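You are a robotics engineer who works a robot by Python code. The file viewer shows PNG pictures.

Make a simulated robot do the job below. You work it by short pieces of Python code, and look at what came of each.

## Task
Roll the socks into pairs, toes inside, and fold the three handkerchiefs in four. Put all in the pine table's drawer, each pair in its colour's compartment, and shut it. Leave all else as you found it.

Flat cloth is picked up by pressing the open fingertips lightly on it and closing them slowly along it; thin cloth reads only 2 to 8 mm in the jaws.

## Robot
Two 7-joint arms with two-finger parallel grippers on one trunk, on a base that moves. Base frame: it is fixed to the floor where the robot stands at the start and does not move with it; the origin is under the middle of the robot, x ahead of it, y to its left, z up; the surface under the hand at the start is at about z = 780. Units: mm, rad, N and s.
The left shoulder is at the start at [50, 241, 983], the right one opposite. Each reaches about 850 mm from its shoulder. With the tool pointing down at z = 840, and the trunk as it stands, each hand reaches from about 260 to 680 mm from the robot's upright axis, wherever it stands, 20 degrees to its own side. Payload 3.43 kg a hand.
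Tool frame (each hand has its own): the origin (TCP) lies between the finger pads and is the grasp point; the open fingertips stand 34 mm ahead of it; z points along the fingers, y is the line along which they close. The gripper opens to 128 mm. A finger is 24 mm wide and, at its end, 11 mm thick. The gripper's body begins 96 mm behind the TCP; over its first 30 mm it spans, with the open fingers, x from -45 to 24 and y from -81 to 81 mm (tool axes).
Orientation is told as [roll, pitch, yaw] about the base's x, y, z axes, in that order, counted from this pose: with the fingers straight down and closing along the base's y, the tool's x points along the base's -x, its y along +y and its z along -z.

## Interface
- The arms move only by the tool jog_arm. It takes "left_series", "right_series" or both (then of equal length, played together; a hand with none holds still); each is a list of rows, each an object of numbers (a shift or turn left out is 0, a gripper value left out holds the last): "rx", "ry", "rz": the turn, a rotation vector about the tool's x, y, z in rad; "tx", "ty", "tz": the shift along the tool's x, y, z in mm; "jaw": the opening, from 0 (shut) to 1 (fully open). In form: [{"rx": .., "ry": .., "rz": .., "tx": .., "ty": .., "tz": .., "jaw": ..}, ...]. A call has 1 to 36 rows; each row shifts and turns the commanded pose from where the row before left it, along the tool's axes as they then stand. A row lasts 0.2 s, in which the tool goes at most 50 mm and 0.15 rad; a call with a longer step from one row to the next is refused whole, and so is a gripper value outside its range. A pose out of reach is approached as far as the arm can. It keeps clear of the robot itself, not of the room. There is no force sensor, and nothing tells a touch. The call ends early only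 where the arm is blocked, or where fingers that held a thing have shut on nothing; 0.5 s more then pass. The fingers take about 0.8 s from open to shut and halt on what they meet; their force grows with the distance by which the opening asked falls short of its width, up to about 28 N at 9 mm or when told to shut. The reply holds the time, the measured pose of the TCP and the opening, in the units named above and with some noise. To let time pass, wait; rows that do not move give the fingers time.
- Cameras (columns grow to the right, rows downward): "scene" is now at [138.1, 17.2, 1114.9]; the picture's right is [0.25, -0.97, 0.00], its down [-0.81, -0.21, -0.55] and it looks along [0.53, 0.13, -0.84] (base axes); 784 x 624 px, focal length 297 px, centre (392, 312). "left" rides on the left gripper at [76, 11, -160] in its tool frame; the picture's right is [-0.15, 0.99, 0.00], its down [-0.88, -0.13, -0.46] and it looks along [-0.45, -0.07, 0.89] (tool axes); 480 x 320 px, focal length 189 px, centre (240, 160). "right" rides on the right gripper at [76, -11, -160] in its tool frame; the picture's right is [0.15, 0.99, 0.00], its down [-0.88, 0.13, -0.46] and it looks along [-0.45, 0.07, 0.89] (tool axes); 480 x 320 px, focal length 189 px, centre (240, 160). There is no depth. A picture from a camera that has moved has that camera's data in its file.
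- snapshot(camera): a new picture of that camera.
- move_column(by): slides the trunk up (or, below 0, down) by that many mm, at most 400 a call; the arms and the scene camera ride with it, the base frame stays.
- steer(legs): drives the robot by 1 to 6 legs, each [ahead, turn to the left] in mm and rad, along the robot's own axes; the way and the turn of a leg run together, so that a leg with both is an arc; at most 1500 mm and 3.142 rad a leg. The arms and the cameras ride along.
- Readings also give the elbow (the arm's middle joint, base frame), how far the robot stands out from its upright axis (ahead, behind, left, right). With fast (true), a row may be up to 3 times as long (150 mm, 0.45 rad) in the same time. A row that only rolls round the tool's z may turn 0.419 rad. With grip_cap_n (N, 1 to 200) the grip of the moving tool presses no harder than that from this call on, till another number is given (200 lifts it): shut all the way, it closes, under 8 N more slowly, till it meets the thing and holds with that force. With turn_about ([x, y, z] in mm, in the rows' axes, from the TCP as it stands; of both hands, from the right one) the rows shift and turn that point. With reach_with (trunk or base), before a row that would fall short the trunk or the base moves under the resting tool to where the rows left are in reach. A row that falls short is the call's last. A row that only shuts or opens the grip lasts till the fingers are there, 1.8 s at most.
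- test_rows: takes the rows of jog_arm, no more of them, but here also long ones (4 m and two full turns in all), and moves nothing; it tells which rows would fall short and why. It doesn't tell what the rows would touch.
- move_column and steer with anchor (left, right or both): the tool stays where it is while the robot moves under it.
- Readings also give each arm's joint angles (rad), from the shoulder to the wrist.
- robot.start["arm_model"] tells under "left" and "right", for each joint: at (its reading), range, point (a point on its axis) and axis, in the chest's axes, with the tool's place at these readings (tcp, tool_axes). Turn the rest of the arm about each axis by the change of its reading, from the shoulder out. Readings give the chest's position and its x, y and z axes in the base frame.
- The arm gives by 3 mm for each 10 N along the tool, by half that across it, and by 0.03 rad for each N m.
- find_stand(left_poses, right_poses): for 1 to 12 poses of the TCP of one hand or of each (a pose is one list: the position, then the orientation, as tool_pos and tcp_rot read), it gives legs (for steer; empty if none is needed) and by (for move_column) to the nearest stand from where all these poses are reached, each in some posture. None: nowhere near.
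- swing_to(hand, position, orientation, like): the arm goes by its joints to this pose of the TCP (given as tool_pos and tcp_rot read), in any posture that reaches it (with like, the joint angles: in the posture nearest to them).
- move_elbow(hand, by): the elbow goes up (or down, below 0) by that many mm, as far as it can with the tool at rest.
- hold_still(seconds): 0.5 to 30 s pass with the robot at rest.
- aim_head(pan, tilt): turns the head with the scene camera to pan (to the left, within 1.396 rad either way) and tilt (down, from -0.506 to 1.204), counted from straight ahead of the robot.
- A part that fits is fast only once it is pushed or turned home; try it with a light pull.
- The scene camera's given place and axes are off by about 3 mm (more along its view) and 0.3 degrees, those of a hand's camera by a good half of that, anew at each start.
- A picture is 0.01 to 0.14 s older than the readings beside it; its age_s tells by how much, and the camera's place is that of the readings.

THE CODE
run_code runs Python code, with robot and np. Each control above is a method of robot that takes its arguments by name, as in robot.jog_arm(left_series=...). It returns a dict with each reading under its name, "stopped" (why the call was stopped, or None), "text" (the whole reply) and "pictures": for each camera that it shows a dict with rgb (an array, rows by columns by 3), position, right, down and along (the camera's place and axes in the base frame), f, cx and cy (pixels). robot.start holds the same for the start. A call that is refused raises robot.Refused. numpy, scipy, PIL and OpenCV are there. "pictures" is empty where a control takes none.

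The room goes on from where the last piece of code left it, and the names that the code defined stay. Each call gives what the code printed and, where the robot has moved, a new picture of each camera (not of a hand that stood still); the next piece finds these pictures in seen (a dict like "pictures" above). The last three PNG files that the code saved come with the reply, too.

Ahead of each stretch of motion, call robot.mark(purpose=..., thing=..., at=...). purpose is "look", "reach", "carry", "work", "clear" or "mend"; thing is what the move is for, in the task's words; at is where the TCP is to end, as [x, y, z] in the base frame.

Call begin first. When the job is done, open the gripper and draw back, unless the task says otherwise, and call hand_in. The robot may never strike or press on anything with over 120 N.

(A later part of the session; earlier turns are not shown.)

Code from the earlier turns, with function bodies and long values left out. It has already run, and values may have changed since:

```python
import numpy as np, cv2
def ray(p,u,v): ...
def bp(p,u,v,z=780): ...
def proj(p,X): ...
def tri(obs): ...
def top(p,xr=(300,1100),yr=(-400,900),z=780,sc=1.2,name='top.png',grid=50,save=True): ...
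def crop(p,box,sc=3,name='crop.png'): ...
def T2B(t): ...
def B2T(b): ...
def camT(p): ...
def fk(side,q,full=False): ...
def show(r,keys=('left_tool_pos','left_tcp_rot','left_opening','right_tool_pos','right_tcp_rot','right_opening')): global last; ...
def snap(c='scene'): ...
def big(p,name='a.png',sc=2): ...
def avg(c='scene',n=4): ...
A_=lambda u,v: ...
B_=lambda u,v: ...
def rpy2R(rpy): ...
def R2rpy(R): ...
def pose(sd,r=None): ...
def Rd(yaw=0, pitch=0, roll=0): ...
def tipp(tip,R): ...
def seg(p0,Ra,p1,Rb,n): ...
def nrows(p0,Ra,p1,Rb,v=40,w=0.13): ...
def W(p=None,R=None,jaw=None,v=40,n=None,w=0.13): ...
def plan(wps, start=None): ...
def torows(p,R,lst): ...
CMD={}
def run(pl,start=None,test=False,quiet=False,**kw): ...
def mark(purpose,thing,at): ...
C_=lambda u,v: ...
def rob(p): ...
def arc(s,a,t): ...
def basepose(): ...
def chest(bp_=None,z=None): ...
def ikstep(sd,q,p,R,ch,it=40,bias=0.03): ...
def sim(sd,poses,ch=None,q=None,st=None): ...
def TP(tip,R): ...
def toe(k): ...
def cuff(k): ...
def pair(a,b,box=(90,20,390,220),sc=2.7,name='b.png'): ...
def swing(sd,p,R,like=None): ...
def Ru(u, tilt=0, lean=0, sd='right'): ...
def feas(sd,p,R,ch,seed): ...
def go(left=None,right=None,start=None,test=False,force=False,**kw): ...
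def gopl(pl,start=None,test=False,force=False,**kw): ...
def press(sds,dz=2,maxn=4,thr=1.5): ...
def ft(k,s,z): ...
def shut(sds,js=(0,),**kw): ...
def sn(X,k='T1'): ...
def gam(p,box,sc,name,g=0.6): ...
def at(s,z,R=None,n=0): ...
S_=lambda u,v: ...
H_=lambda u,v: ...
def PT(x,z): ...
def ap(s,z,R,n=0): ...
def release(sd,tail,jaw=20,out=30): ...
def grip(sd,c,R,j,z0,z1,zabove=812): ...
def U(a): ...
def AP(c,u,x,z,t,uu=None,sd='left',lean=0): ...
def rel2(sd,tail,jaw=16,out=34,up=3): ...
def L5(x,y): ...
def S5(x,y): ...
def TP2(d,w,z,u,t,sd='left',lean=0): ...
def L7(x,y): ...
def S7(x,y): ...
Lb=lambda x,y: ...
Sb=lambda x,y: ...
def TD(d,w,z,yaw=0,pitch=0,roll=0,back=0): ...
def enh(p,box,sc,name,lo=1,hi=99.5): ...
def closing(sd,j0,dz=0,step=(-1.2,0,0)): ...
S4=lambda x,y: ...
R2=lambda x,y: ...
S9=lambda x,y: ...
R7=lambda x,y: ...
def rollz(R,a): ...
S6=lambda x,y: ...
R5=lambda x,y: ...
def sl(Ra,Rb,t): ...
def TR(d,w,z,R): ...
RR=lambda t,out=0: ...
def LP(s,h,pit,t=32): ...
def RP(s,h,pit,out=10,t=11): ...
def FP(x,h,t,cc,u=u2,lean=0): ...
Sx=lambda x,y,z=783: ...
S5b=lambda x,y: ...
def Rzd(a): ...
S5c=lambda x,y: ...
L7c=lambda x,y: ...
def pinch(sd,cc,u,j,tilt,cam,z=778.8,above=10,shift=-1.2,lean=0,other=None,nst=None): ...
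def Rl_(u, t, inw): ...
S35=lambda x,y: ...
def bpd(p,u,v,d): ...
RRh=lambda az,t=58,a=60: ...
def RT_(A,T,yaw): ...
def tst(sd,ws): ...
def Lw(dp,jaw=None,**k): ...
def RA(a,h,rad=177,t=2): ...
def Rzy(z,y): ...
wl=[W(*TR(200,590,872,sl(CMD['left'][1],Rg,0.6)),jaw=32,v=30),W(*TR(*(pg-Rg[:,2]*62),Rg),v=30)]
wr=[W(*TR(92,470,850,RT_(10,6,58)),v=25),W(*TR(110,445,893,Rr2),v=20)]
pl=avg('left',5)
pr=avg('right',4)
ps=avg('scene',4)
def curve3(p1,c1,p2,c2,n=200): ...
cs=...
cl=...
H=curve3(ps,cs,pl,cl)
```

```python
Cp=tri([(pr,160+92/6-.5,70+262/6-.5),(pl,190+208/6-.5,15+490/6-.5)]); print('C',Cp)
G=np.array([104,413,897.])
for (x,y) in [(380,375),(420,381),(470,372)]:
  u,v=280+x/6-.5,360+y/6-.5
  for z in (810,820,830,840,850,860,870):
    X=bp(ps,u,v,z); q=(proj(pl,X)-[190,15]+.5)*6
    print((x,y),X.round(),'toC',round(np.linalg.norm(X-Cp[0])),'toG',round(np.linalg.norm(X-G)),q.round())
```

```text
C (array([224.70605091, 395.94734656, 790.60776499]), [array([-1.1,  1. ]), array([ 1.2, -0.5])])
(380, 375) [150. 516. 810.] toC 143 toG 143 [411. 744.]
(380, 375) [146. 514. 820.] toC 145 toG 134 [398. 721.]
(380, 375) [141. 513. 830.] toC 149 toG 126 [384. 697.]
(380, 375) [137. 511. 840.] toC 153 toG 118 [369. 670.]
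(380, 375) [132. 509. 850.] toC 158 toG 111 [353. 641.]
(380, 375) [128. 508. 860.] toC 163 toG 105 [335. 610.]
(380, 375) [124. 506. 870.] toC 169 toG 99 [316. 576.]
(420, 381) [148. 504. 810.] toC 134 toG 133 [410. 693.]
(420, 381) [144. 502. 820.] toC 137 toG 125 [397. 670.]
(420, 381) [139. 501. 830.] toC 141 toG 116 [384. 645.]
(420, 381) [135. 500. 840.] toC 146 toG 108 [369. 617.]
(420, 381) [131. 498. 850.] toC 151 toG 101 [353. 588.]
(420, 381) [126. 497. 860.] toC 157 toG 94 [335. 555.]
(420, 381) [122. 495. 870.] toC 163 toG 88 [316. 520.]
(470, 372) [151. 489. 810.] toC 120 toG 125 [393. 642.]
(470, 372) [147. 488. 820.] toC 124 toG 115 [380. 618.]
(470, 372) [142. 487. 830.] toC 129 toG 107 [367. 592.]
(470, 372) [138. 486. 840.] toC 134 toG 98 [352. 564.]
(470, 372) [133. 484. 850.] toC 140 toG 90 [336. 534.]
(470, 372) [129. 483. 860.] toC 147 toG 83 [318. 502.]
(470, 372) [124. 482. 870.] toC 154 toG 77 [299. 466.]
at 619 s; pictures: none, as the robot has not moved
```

```python
Rg=Rzy((0.52,-0.64,-0.55),(-0.72,0,-0.69)); hp=np.array([132,486,850.])
mark('reach','blue handkerchief',tipp(hp+Rg[:,2]*20,Rg))
r=go(left=[W(*TR(*(hp-Rg[:,2]*16),Rg),jaw=36,v=18)],start=dict(CMD))
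pl=avg('left',5); ps=avg('scene',4); gam(pl,(170,20,320,190),6,'l.png'); enh(ps,(280,360,440,500),6,'s.png')
```

```text
3 rows: every row is in reach
left err [-0.7  0.8  2. ] 0.005
t 620.3 stopped: None
  left T [105.1 519.1 879.7] rot [-0.89, 0.489, 0.789] open 36.4 q [ 0.15  1.12 -0.92  2.46  0.29 -0.6   2.69] elb [-147.  942. 1042.]
  right T [ 98.7 406.3 929.8] rot [-0.054, -0.241, 0.834] open 1.9 q [ 1.82  0.41 -1.91  2.24  1.39 -1.1   0.78] elb [ 101.   79. 1253.]
  base T [-237.3  428.6] hd -0.002 chest [-233.   428.6 1188.5]
at 620 s; pictures: scene, left, l.png, s.png
```

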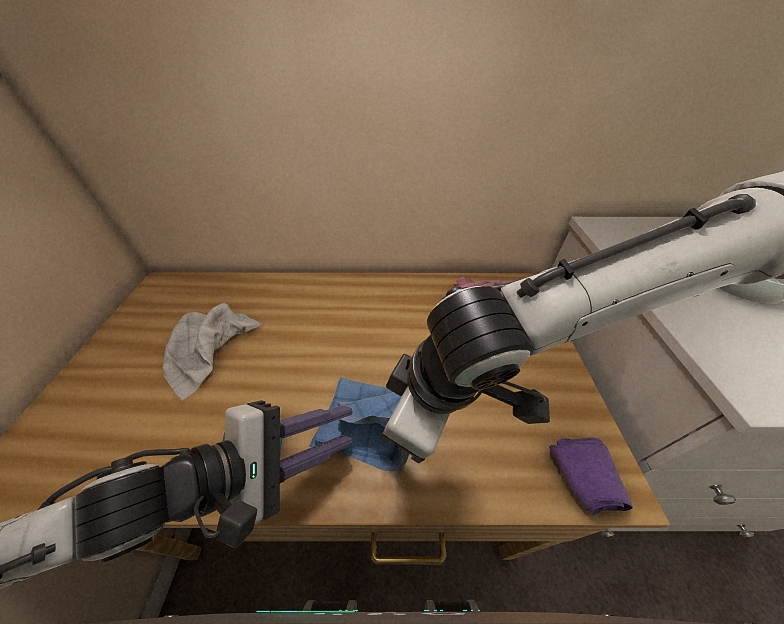

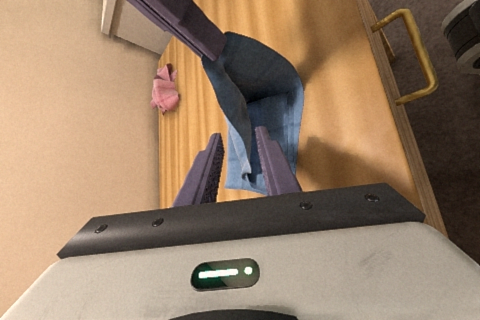

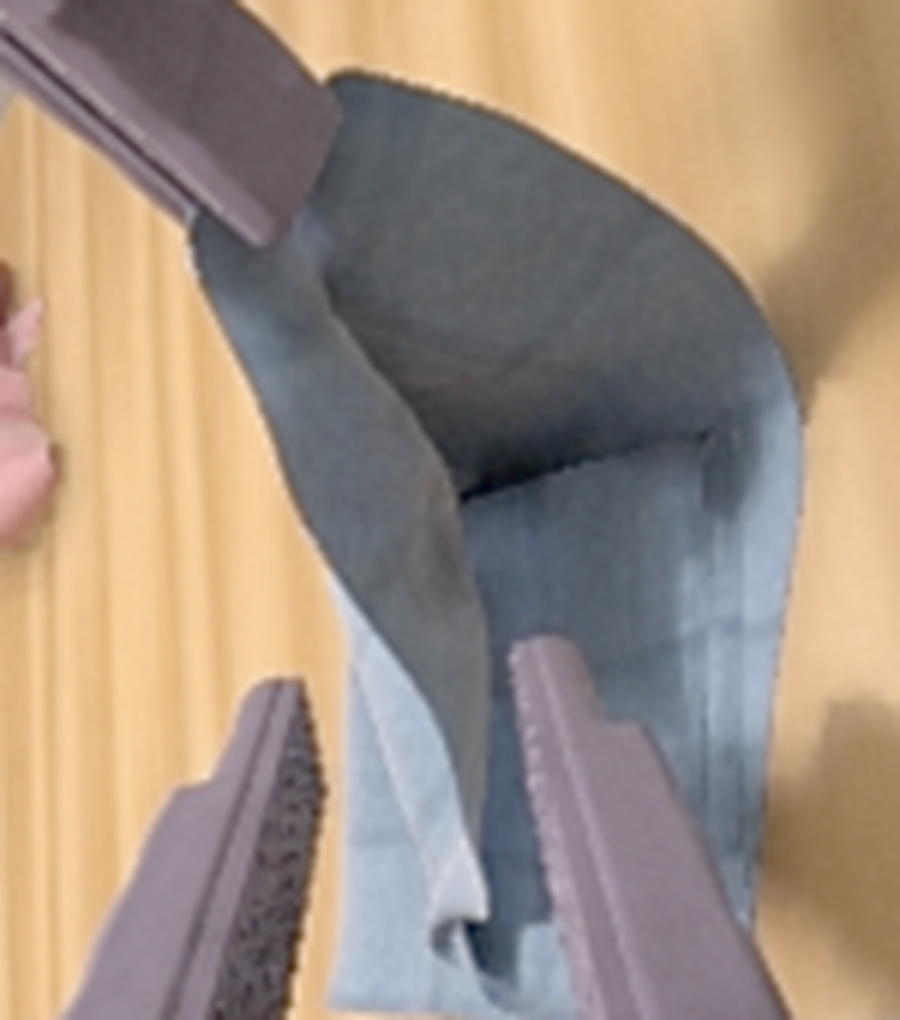

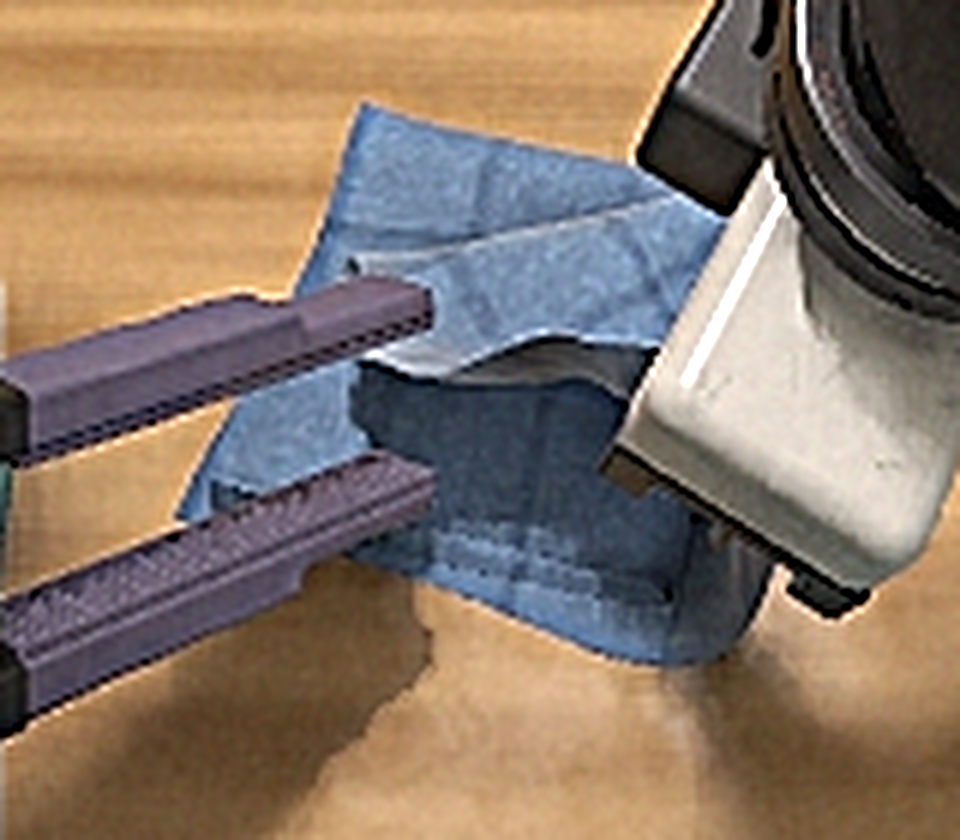

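```python
cl=[(170+x/6-.5,20+y/6-.5) for x,y in [(435,935),(450,915),(487,915),(478,870),(462,800),(440,730),(400,660),(345,590),(295,500),(260,400),(220,310),(190,230)]]
cs=[(280+x/6-.5,360+y/6-.5) for x,y in [(350,270),(358,320),(347,352),(380,375),(430,382),(470,372),(510,348),(560,336),(620,343)]]
H=curve3(ps,cs,pl,cl)
print(np.r_[0,np.cumsum(np.linalg.norm(np.diff(H,axis=0),axis=1))].round())
p,R=pose('left'); tip=p+R[:,2]*34
print(((H-tip)@R).round())
```

```text
(337.8, 404.5) [180.3 526.5 814.2] 3.11
(339.2, 412.8) [162.9 523.1 820.1] 0.13
(337.3, 418.2) [151.9 524.7 822.2] 0.04
(342.8, 422.0) [137.  511.1 839.5] 0.17
(351.2, 423.2) [130.5 495.3 850. ] 0.09
(357.8, 421.5) [129.2 483.3 858.9] 0.06
(364.5, 417.5) [136.3 472.8 858.4] 0.03
(372.8, 415.5) [131.2 457.9 876.6] 0.04
(382.8, 416.7) [121.3 441.2 893.6] 0.04
[  0.  19.  30.  57.  77.  92. 104. 128. 154.]
[[-70. -10.  37.]
 [-57.  -1.  27.]
 [-52.   5.  19.]
 [-27.   4.  10.]
 [ -7.   2.  11.]
 [  7.  -3.  13.]
 [ 12.  -8.  24.]
 [ 34. -17.  21.]
 [ 59. -21.  17.]]
at 620 s; pictures: none, as the robot has not moved
```

```python
p,R=CMD['left']; ax=R[:,2]
r=go(left=[W(p+ax*30,R,v=12),W(p+ax*32,R,jaw=18,n=1),W(p+ax*33.5,R,jaw=0,n=1),W(p+ax*33.5,R,jaw=0,n=1)],start=dict(CMD))
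pl=avg('left',3); gam(pl,(170,20,320,190),6,'l.png')
# plan the carry
Rf=Ru(82,-45,0,'right'); R0_=CMD['left'][1]
tl=[(165,478,858),(200,492,852),(232,508,825),(247,520,800)]
tr=[(104,436,890),(118,470,868),(135,510,835),(141,537,812)]
for a,b in zip(tl,tr): print(round(np.linalg.norm(np.subtract(a,b))), round(np.linalg.norm(np.subtract(a,(228,400,790)))), round(np.linalg.norm(np.subtract(b,(228,400,790)))), round(np.linalg.norm(np.subtract(b,(85,420,785)))))
RrF=RT_(20,16,40)
wl=[W(*TR(*t,sl(R0_,Rf,f)),v=18) for t,f in zip(tl,(0.25,0.55,0.85,1))]
wr=[W(*TR(*t,sl(CMD['right'][1],RrF,f)),v=18) for t,f in zip(tr,(0.25,0.55,0.85,1))]
r=go(left=wl,right=wr,start=dict(CMD),test=True)
```

```text
6 rows: every row is in reach
left err [-0.2  0.5  1.7] 0.005
t 621.6 stopped: None
  left T [123.2 497.2 860.9] rot [-0.89, 0.489, 0.787] open 1.9 q [ 0.2   0.99 -0.97  2.37  0.3  -0.63  2.63] elb [-133.  919. 1010.]
  right T [ 98.8 406.3 929.8] rot [-0.054, -0.241, 0.834] open 1.9 q [ 1.82  0.41 -1.91  2.24  1.39 -1.1   0.78] elb [ 100.   80. 1253.]
  base T [-237.3  428.6] hd -0.002 chest [-233.   428.6 1188.5]
81 121 163 108
86 114 152 102
98 114 151 114
108 122 164 132
13 rows: every row is in reach
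at 622 s; pictures: scene, left, l.png
```

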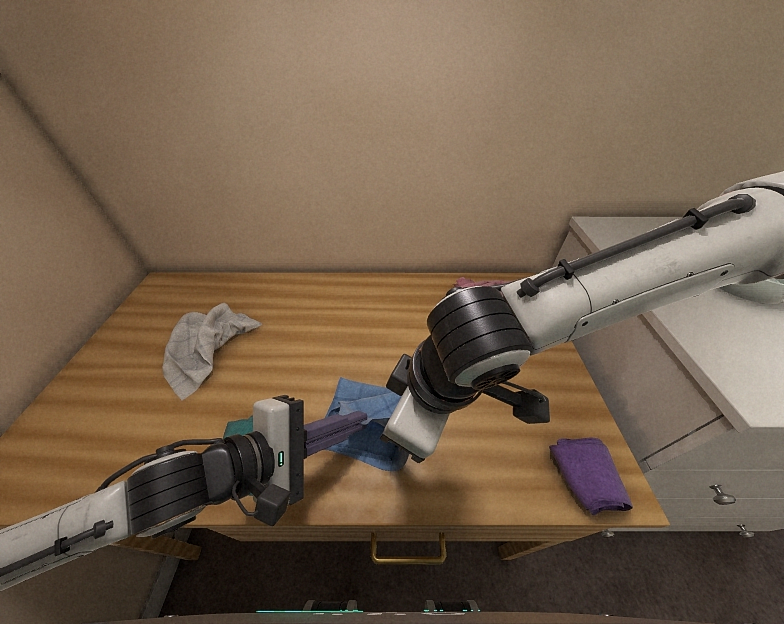

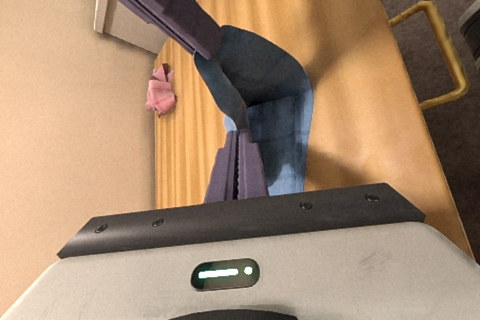

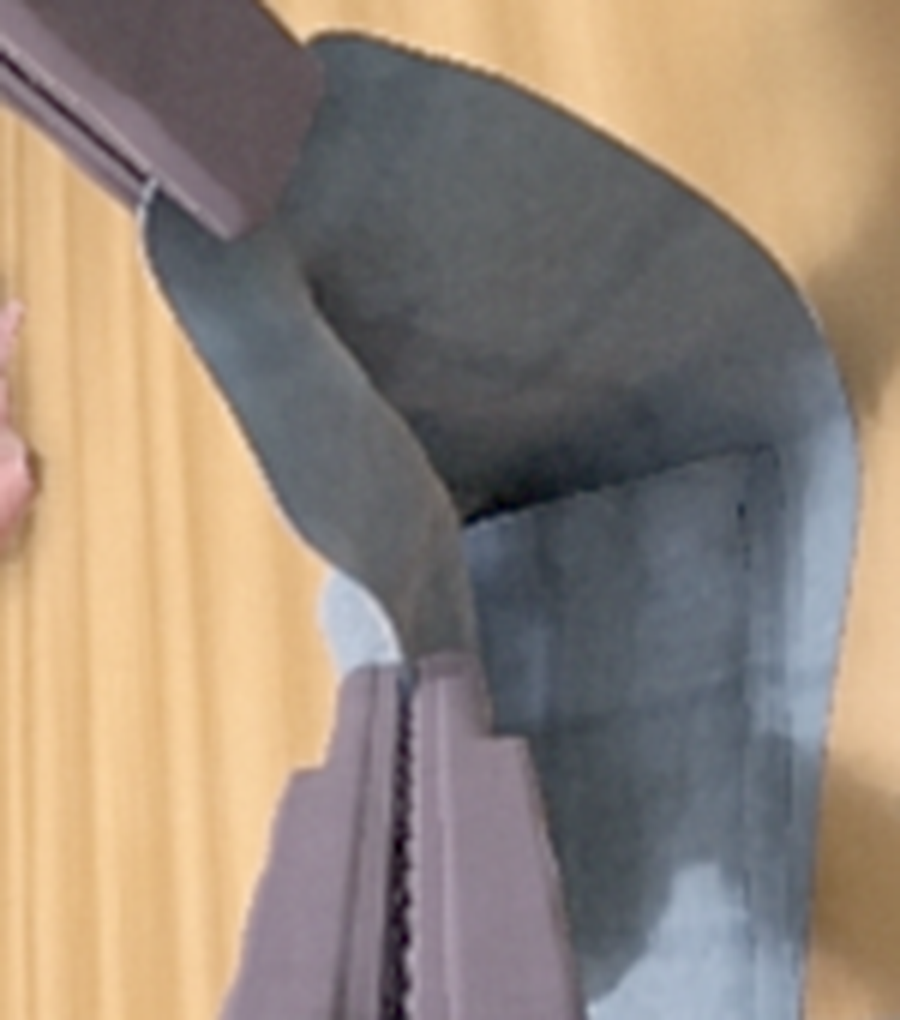

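```python
tl=[(168,484,860),(203,495,864),(236,511,834)]
tr=[(106,440,892),(122,478,872),(142,518,835)]
wl=[W(*TR(*t,sl(R0_,Rf,f)),v=16) for t,f in zip(tl,(0.25,0.55,0.85))]
wr=[W(*TR(*t,sl(CMD['right'][1],RrF,f)),v=16) for t,f in zip(tr,(0.25,0.55,0.85))]
mark('work','blue handkerchief',(250,545,825))
r=go(left=wl,right=wr,start=dict(CMD))
pl=avg('left',4); pr=avg('right',4); gam(pl,(150,20,340,210),5,'l.png'); gam(pr,(120,50,300,210),5.5,'r.png')
```

```text
10 rows: every row is in reach
left err [-1.   0.6  2.3] 0.006
right err [-0.4  1.  -0.3] 0.008
t 624.2 stopped: None
  left T [235.5 536.9 859. ] rot [-0.84, 0.059, -0.215] open 1.9 q [ 0.99  0.86 -1.3   1.59  1.97 -0.95  0.46] elb [   3.  891. 1074.]
  right T [133.2 515.2 867.4] rot [-0.096, -0.262, 0.518] open 1.9 q [ 1.66 -0.04 -1.95  1.81  1.27 -1.15  1.18] elb [ 125.  216. 1209.]
  base T [-237.3  428.6] hd -0.002 chest [-233.   428.7 1188.2]
at 624 s; pictures: scene, right, left, l.png, r.png
```

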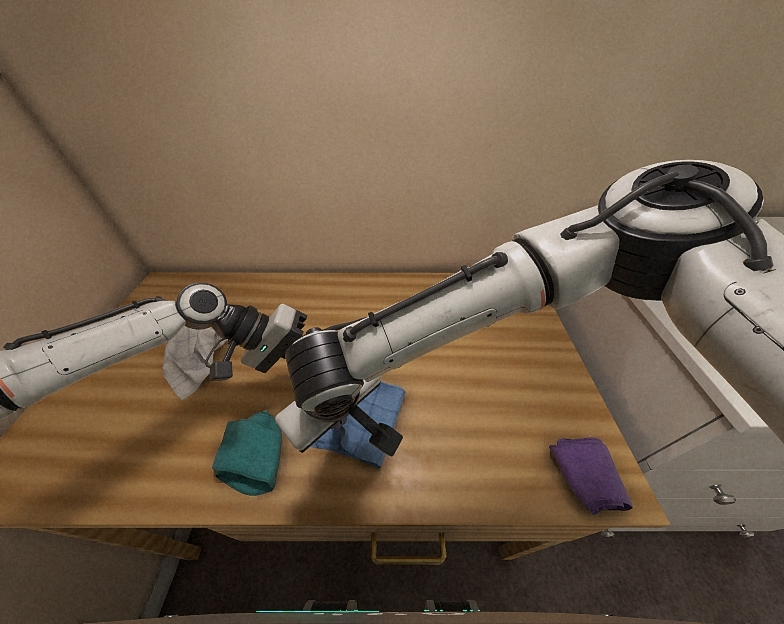

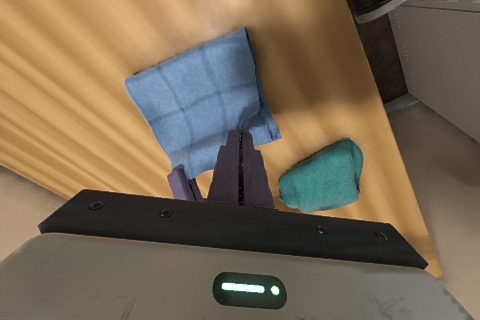

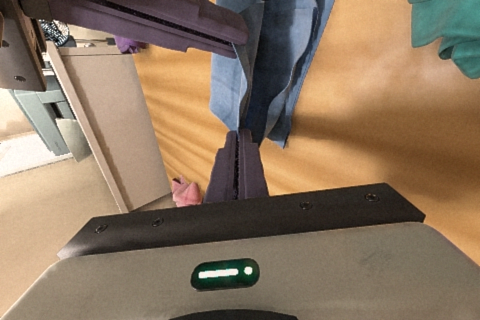

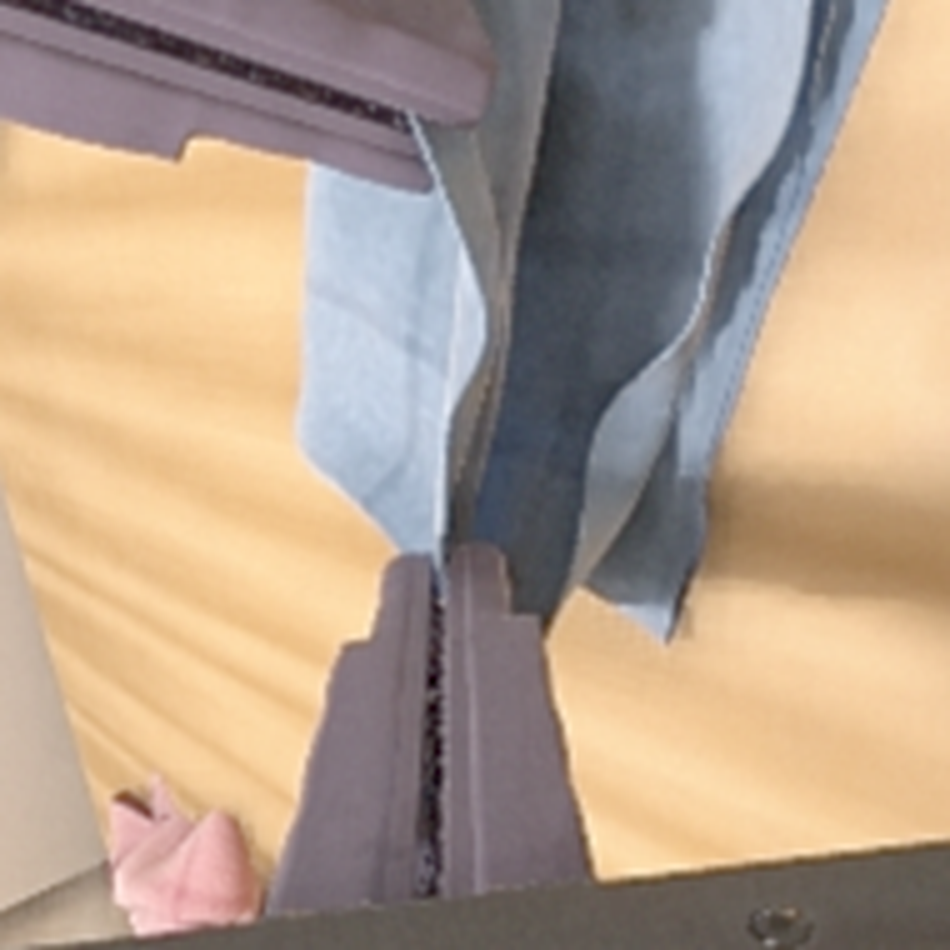

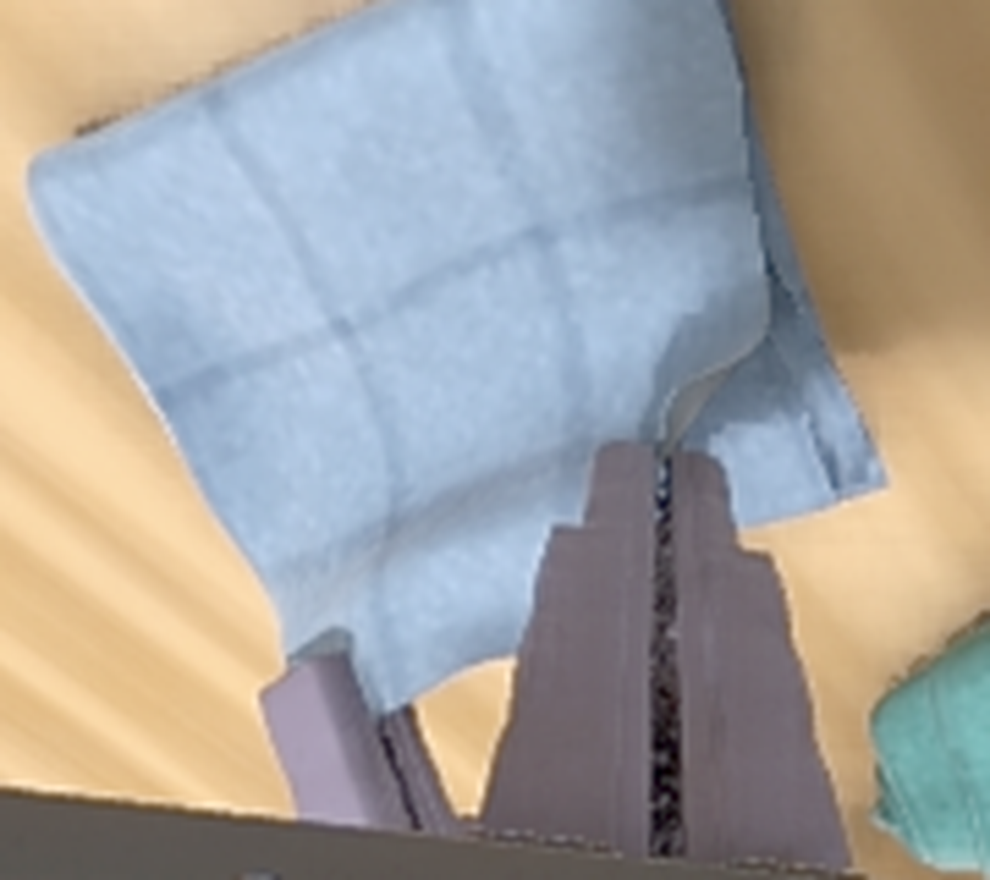

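```python
NL=bp(pr,280.5,137.5,782); FL=bp(pl,283.1,147.5,782); print(NL,FL)
RrF2=RT_(-10,14,38)
wl=[W(*TR(236,516,812,Rf),v=12),W(*TR(234,519,798,Rf),v=10)]
wr=[W(*TR(143,536,812,sl(CMD['right'][1],RrF2,0.6)),v=12),W(*TR(141,547,795,RrF2),v=10)]
r=go(left=wl,right=wr,start=dict(CMD))
pl=avg('left',4); pr=avg('right',4); gam(pl,(150,0,340,190),5,'l.png'); gam(pr,(100,10,320,210),4.5,'r.png')
```

```text
[119.04815307 570.53163248 782.        ] [256.92935735 530.49356214 782.        ]
6 rows: every row is in reach
left err [-0.7  0.8  1.9] 0.004
right err [-0.3  0.5  0.6] 0.006
t 625.9 stopped: None
  left T [236.6 543.6 823.9] rot [-0.787, -0.002, -0.393] open 1.9 q [ 0.97  0.78 -1.3   1.44  1.96 -1.06  0.22] elb [  16.  872. 1061.]
  right T [132.6 549.  828.6] rot [-0.183, -0.168, 0.424] open 1.9 q [ 1.56 -0.26 -1.98  1.51  1.34 -1.26  1.19] elb [ 111.  285. 1177.]
  base T [-237.3  428.6] hd -0.002 chest [-233.1  428.6 1188.3]
at 626 s; pictures: scene, right, left, l.png, r.png
```

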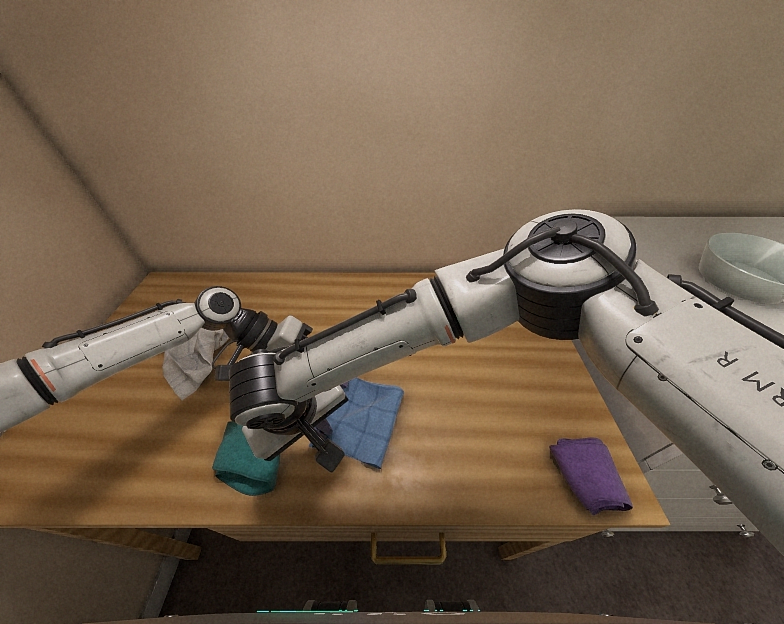

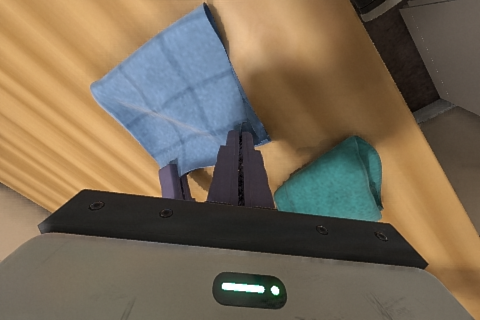

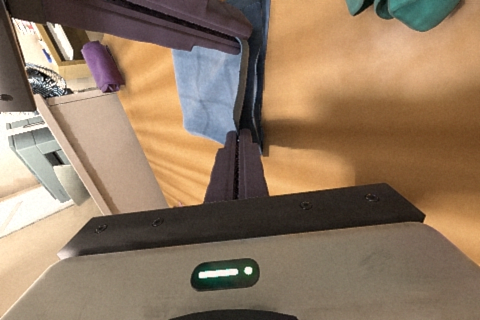

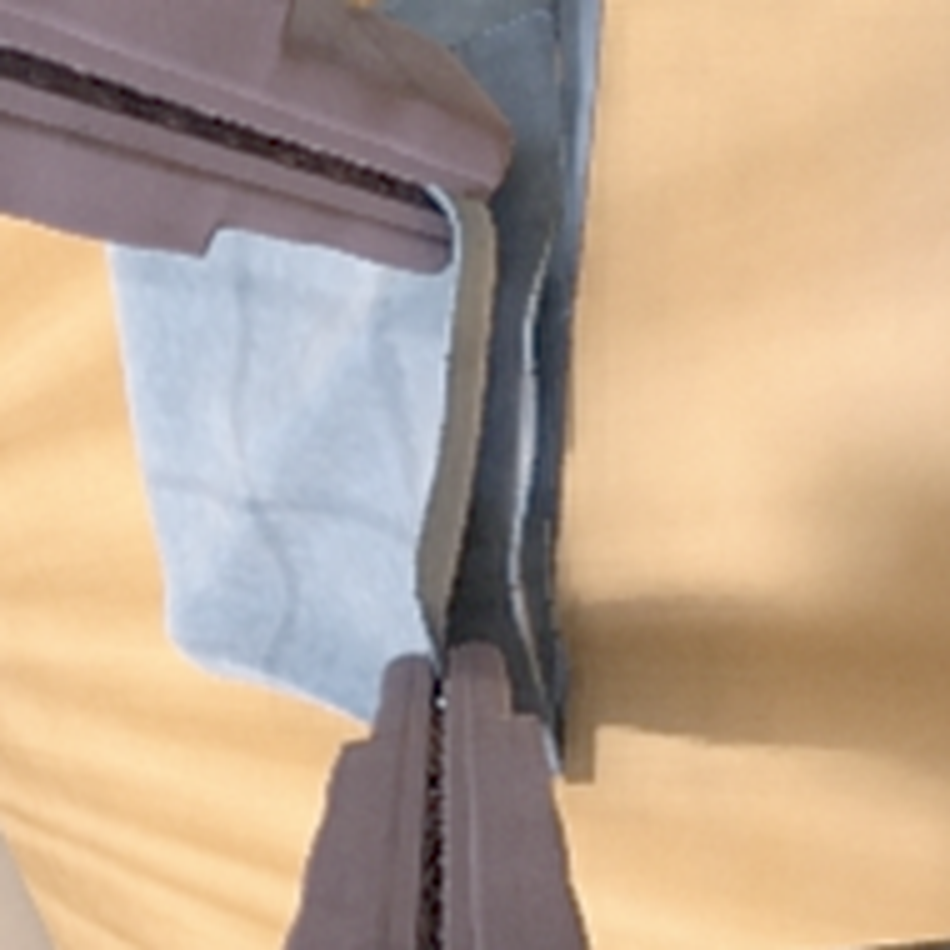

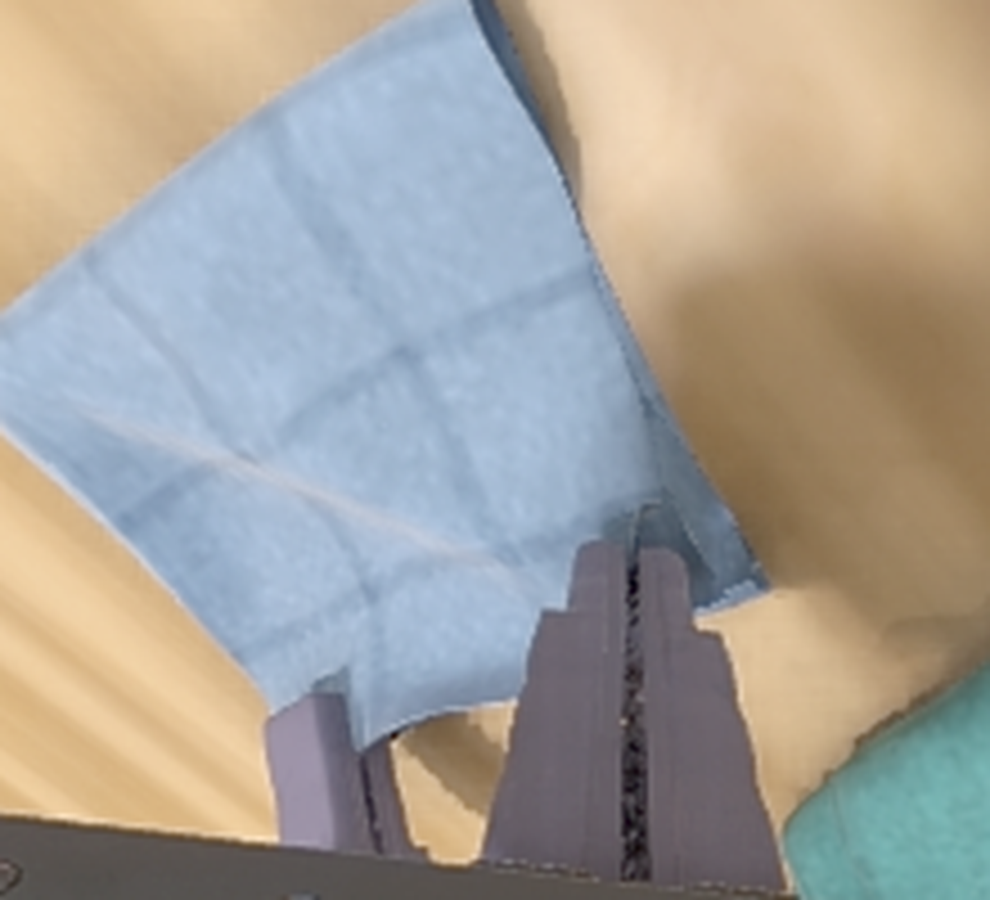

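```python
p0=np.array([234,519,798.]); e=np.r_[U(82),0]
def Lw(dp,jaw=None,**k): return W(tipp(p0+np.array(dp),Rf),Rf,jaw=jaw,**k)
q0=np.array([141,547,795.]); f=np.r_[U(128),0]
def Rw(dp,jaw=None,R=RrF2,**k): return W(tipp(q0+np.array(dp),R),R,jaw=jaw,**k)
wl=[Lw([0,0,1.3],jaw=13,n=1),Lw(e*1.5+[0,0,1.5],n=1),Lw(e*5+[0,0,2],n=1),Lw(e*20+[0,0,3],n=2),Lw(e*42+[0,0,8],n=2),Lw(e*60+[5,0,20],n=1),Lw(e*75+[10,0,35],n=1),Lw(e*90+[15,0,50],n=2),Lw(e*100+[20,0,60],n=2),Lw(e*110+[25,0,70],jaw=42,n=3)]
wr=[Rw([0,0,0],n=1),Rw([0,0,0],n=1),Rw([0,0,0],n=1),Rw([0,0,0],n=2),Rw(f*1+[0,0,-1],n=2),Rw(f*5+[0,0,-1],jaw=16,n=1),Rw(f*11+[0,0,0],jaw=28,n=1),Rw(f*14+[0,0,6],n=2),Rw(f*16+[0,0,34],n=2),Rw([0,-30,85],n=3)]
mark('clear','blue handkerchief',(135,518,913))
r=go(left=wl,right=wr,start=dict(CMD))
pl=avg('left',4); pr=avg('right',4); gam(pl,(130,0,300,170),5,'l.png'); top(pr,(50,300),(360,610),783,3.6,'r.png')
```

```text
16 rows: every row is in reach
left err [-0.1  0.8  2.1] 0.004
right err [-0.8  0.7  0.6] 0.007
t 629.6 stopped: None
  left T [277.5 652.5 894.1] rot [-0.787, -0.002, -0.393] open 41.8 q [ 1.1   0.88 -1.21  1.24  2.09 -1.36  0.06] elb [  12.  896. 1098.]
  right T [132.1 519.2 913.6] rot [-0.182, -0.168, 0.426] open 27.9 q [ 1.67 -0.11 -1.79  1.71  1.41 -1.42  1.18] elb [ 121.  239. 1213.]
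  base T [-237.3  428.6] hd -0.002 chest [-232.9  428.7 1187.7]
at 630 s; pictures: scene, right, left, l.png, r.png
```

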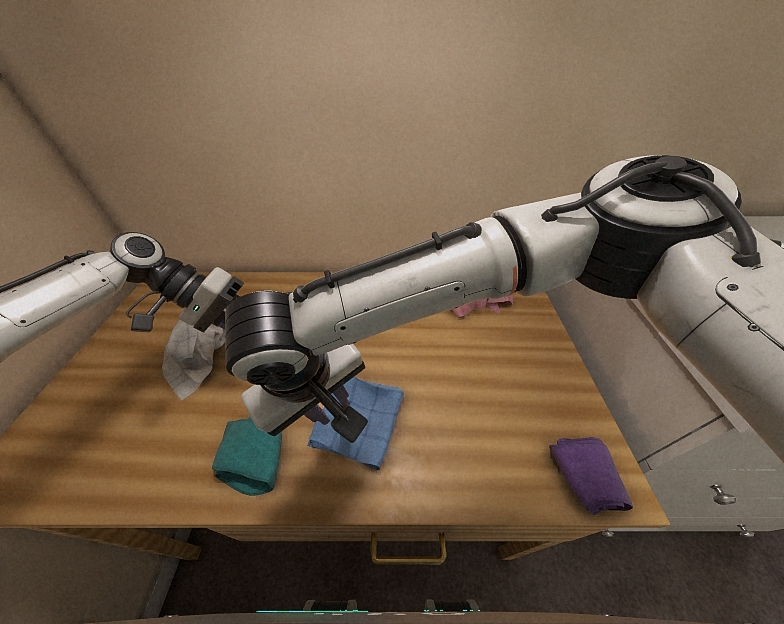

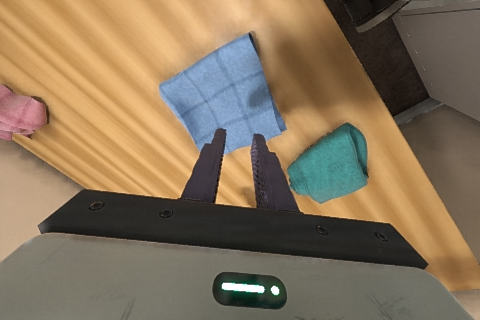

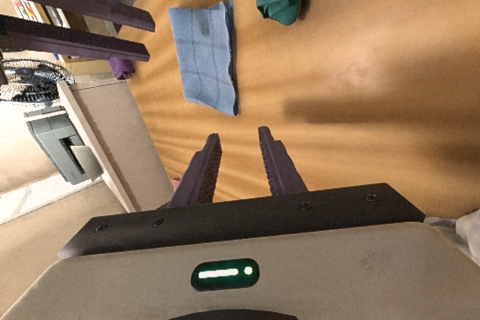

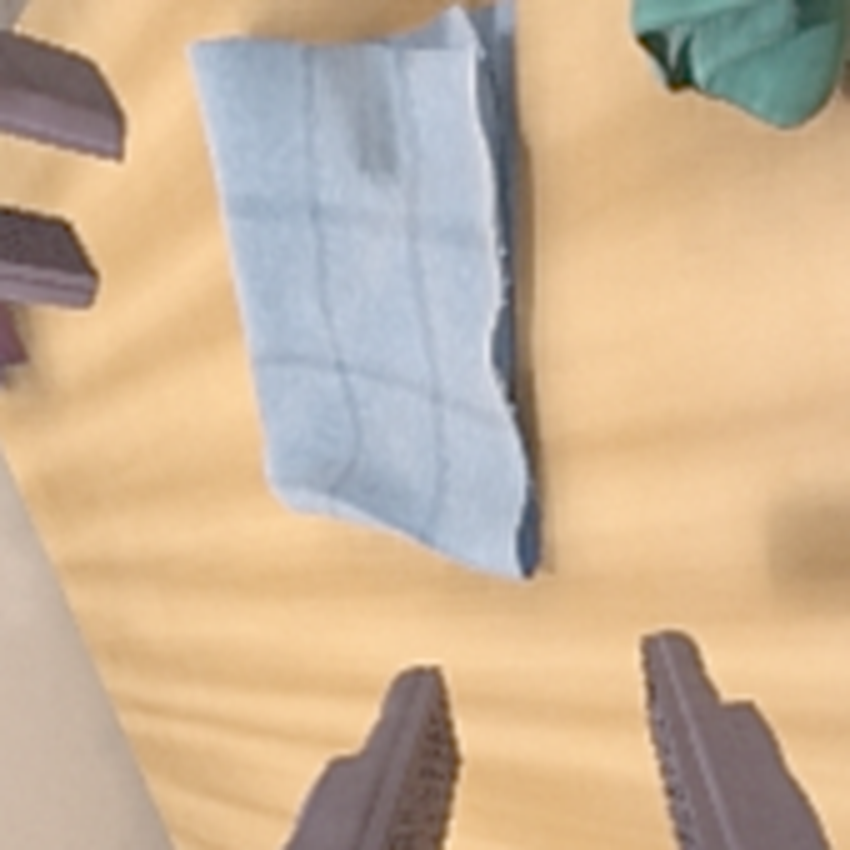

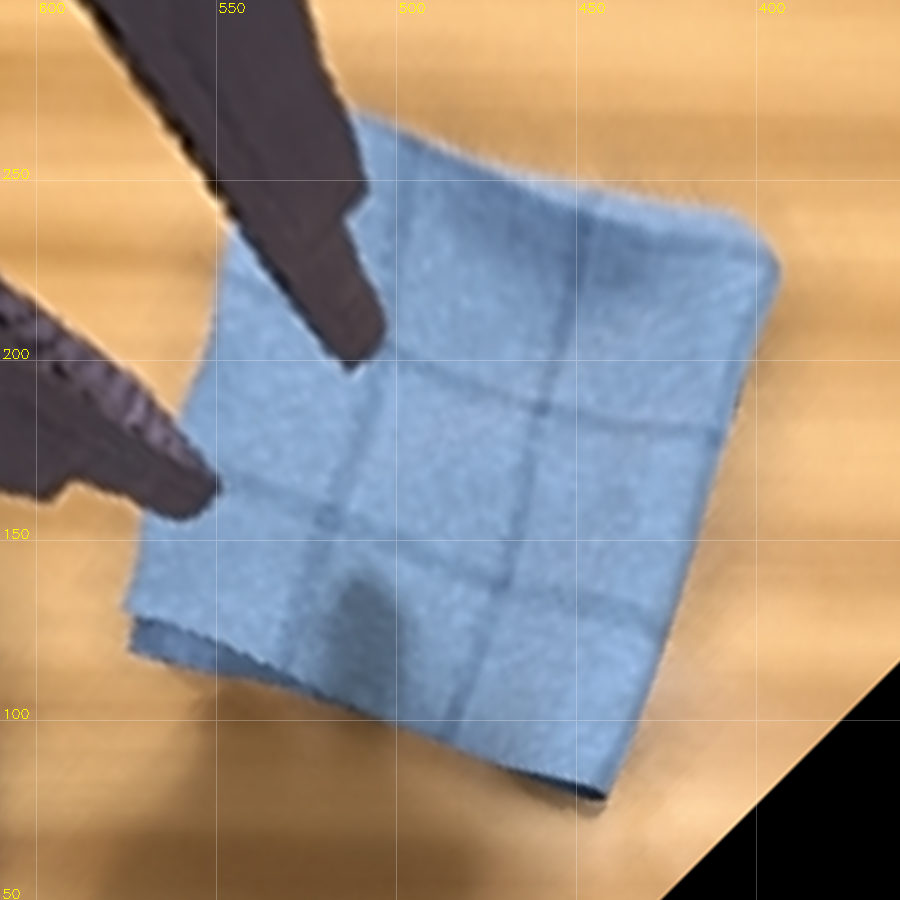

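```python
mark('reach','blue handkerchief',(175,486,816))
R1_=Rd(38,0,0)
r=go(right=[W(*TR(172,487,815,R1_),jaw=84,v=30),W(*TR(174,486,794,R1_),v=12),W(*TR(174,486,782.5,R1_),v=6)],start=dict(CMD))
```

```text
7 rows: every row is in reach
right err [0.2 0.9 0.8] 0.004
t 631.2 stopped: None
  left T [277.2 652.3 894.1] rot [-0.787, -0.002, -0.393] open 41.8 q [ 1.11  0.88 -1.23  1.24  2.1  -1.35  0.05] elb [  12.  896. 1101.]
  right T [174.2 486.9 817.3] rot [-0.002, 0.0, 0.41] open 83.5 q [ 1.44 -0.   -1.86  1.43  1.48 -1.27  0.79] elb [ 123.  205. 1145.]
  base T [-237.3  428.6] hd -0.002 chest [-233.1  428.6 1189.3]
at 631 s; pictures: scene, right
```

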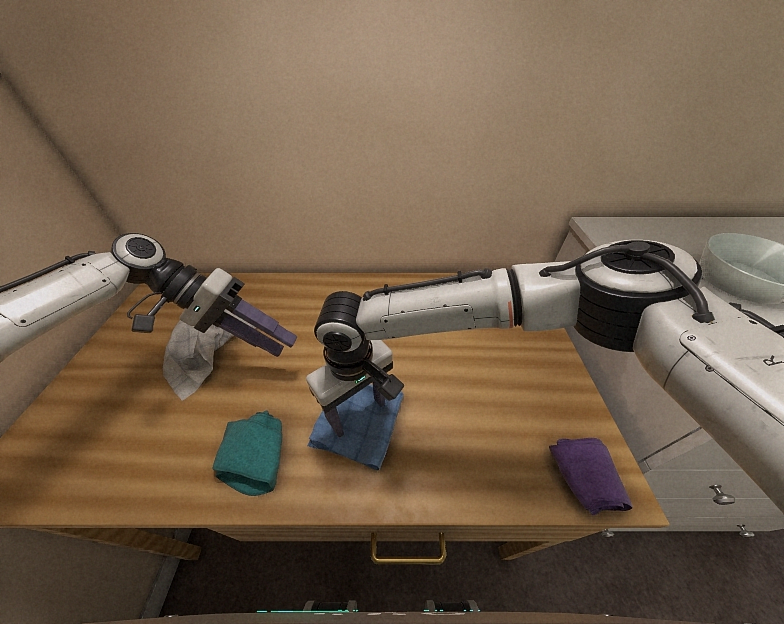

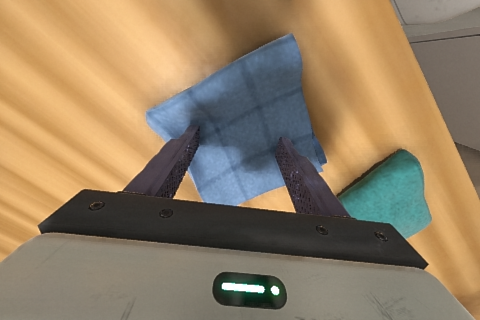

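```python
mark('carry','blue handkerchief',(84,533,815))
r=go(right=[W(*TR(174,486,780.6,R1_),n=1),W(*TR(170,488,780.6,Rd(38.7,0,0)),n=1),W(*TR(140,504,780.6,Rd(44,0,0)),v=10)],start=dict(CMD))
pr=avg('right',3); top(pr,(20,270),(380,630),783,3.6,'r.png')
```

```text
6 rows: every row is in reach
right err [1.9 1.  2.5] 0.008
t 632.9 stopped: None
  left T [277.2 652.2 894. ] rot [-0.787, -0.002, -0.393] open 41.8 q [ 1.11  0.88 -1.23  1.24  2.1  -1.35  0.05] elb [  12.  896. 1101.]
  right T [141.9 505.  817.1] rot [0.0, -0.007, 0.515] open 83.5 q [ 1.44 -0.04 -1.87  1.5   1.45 -1.27  0.8 ] elb [ 121.  217. 1143.]
  base T [-237.3  428.6] hd -0.002 chest [-233.1  428.6 1189.2]
at 633 s; pictures: scene, right, r.png
```

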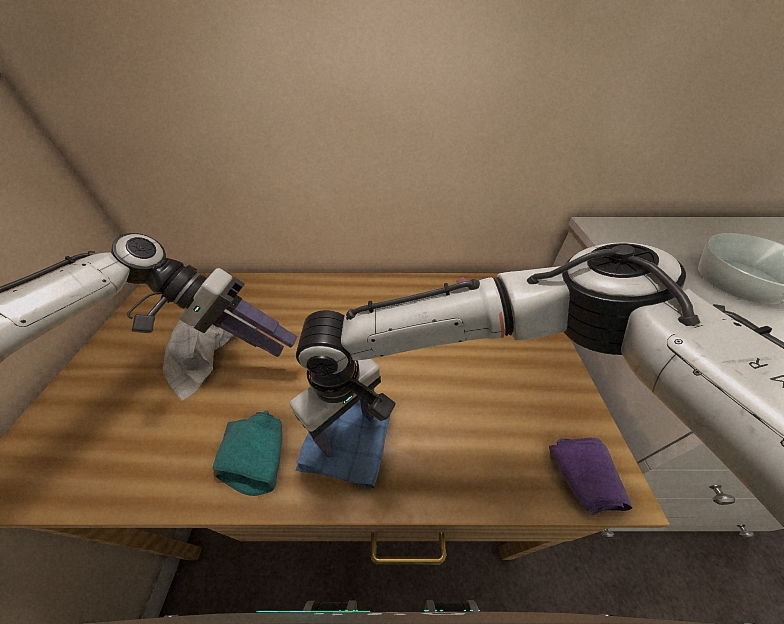

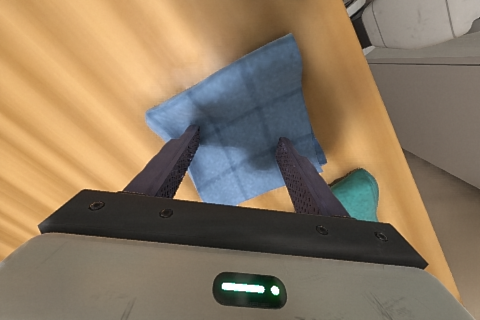

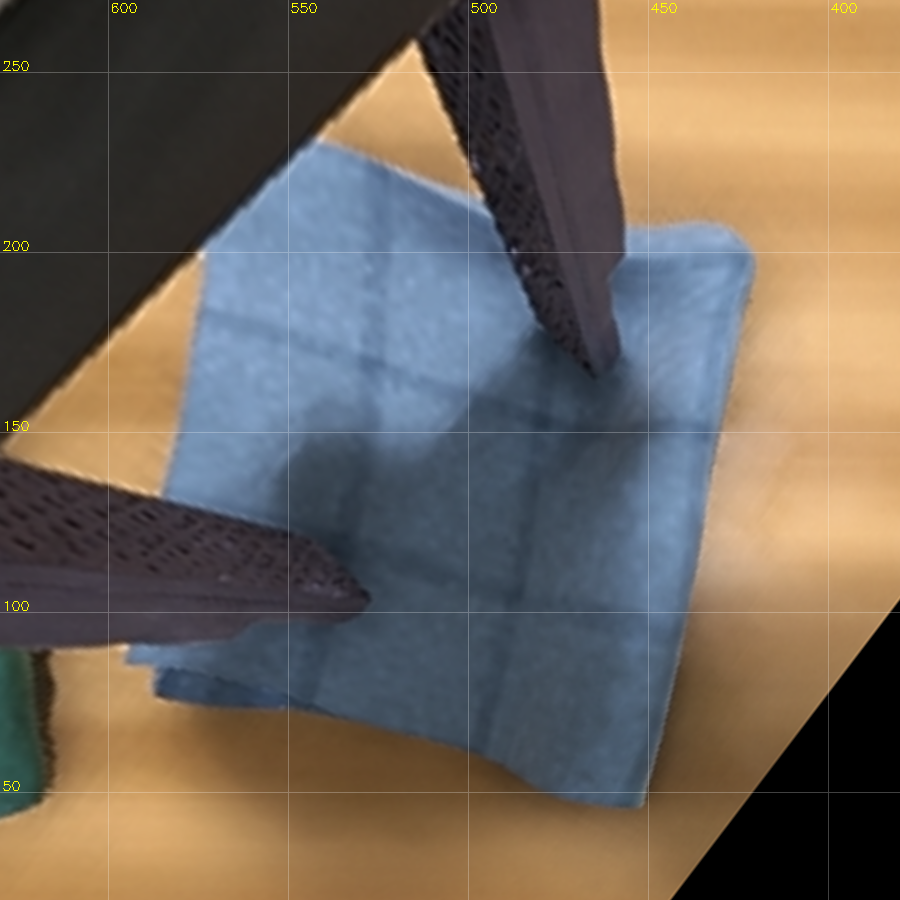

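```python
R2_=Rd(54,0,0)
r=go(right=[W(*TR(83,530,780.6,R2_),v=12),W(*TR(83,530,783,R2_),n=1),W(*TR(84,529,815,R2_),v=16),W(*TR(130,330,900,RT_(70,25,20)),jaw=28,v=45)],start=dict(CMD))
ps=avg('scene',6); top(ps,(0,480),(400,1000),783,1.8,'s.png'); enh(ps,(150,290,275,410),8,'w.png')
```

```text
16 rows: every row is in reach
right err [ 0.2  0.9 -0.4] 0.006
t 636.7 stopped: None
  left T [277.4 652.7 893.6] rot [-0.787, -0.002, -0.393] open 41.8 q [ 1.11  0.88 -1.23  1.24  2.1  -1.35  0.05] elb [  12.  896. 1100.]
  right T [125.3 317.4 930.4] rot [0.347, -0.279, 0.047] open 28.4 q [ 1.57  0.99 -1.75  2.32  1.4  -1.    1.  ] elb [ 1.000e+00 -6.200e+01  1.185e+03]
  base T [-237.4  428.7] hd -0.002 chest [-232.7  429.1 1188.1]
at 637 s; pictures: scene, right, s.png, w.png
```

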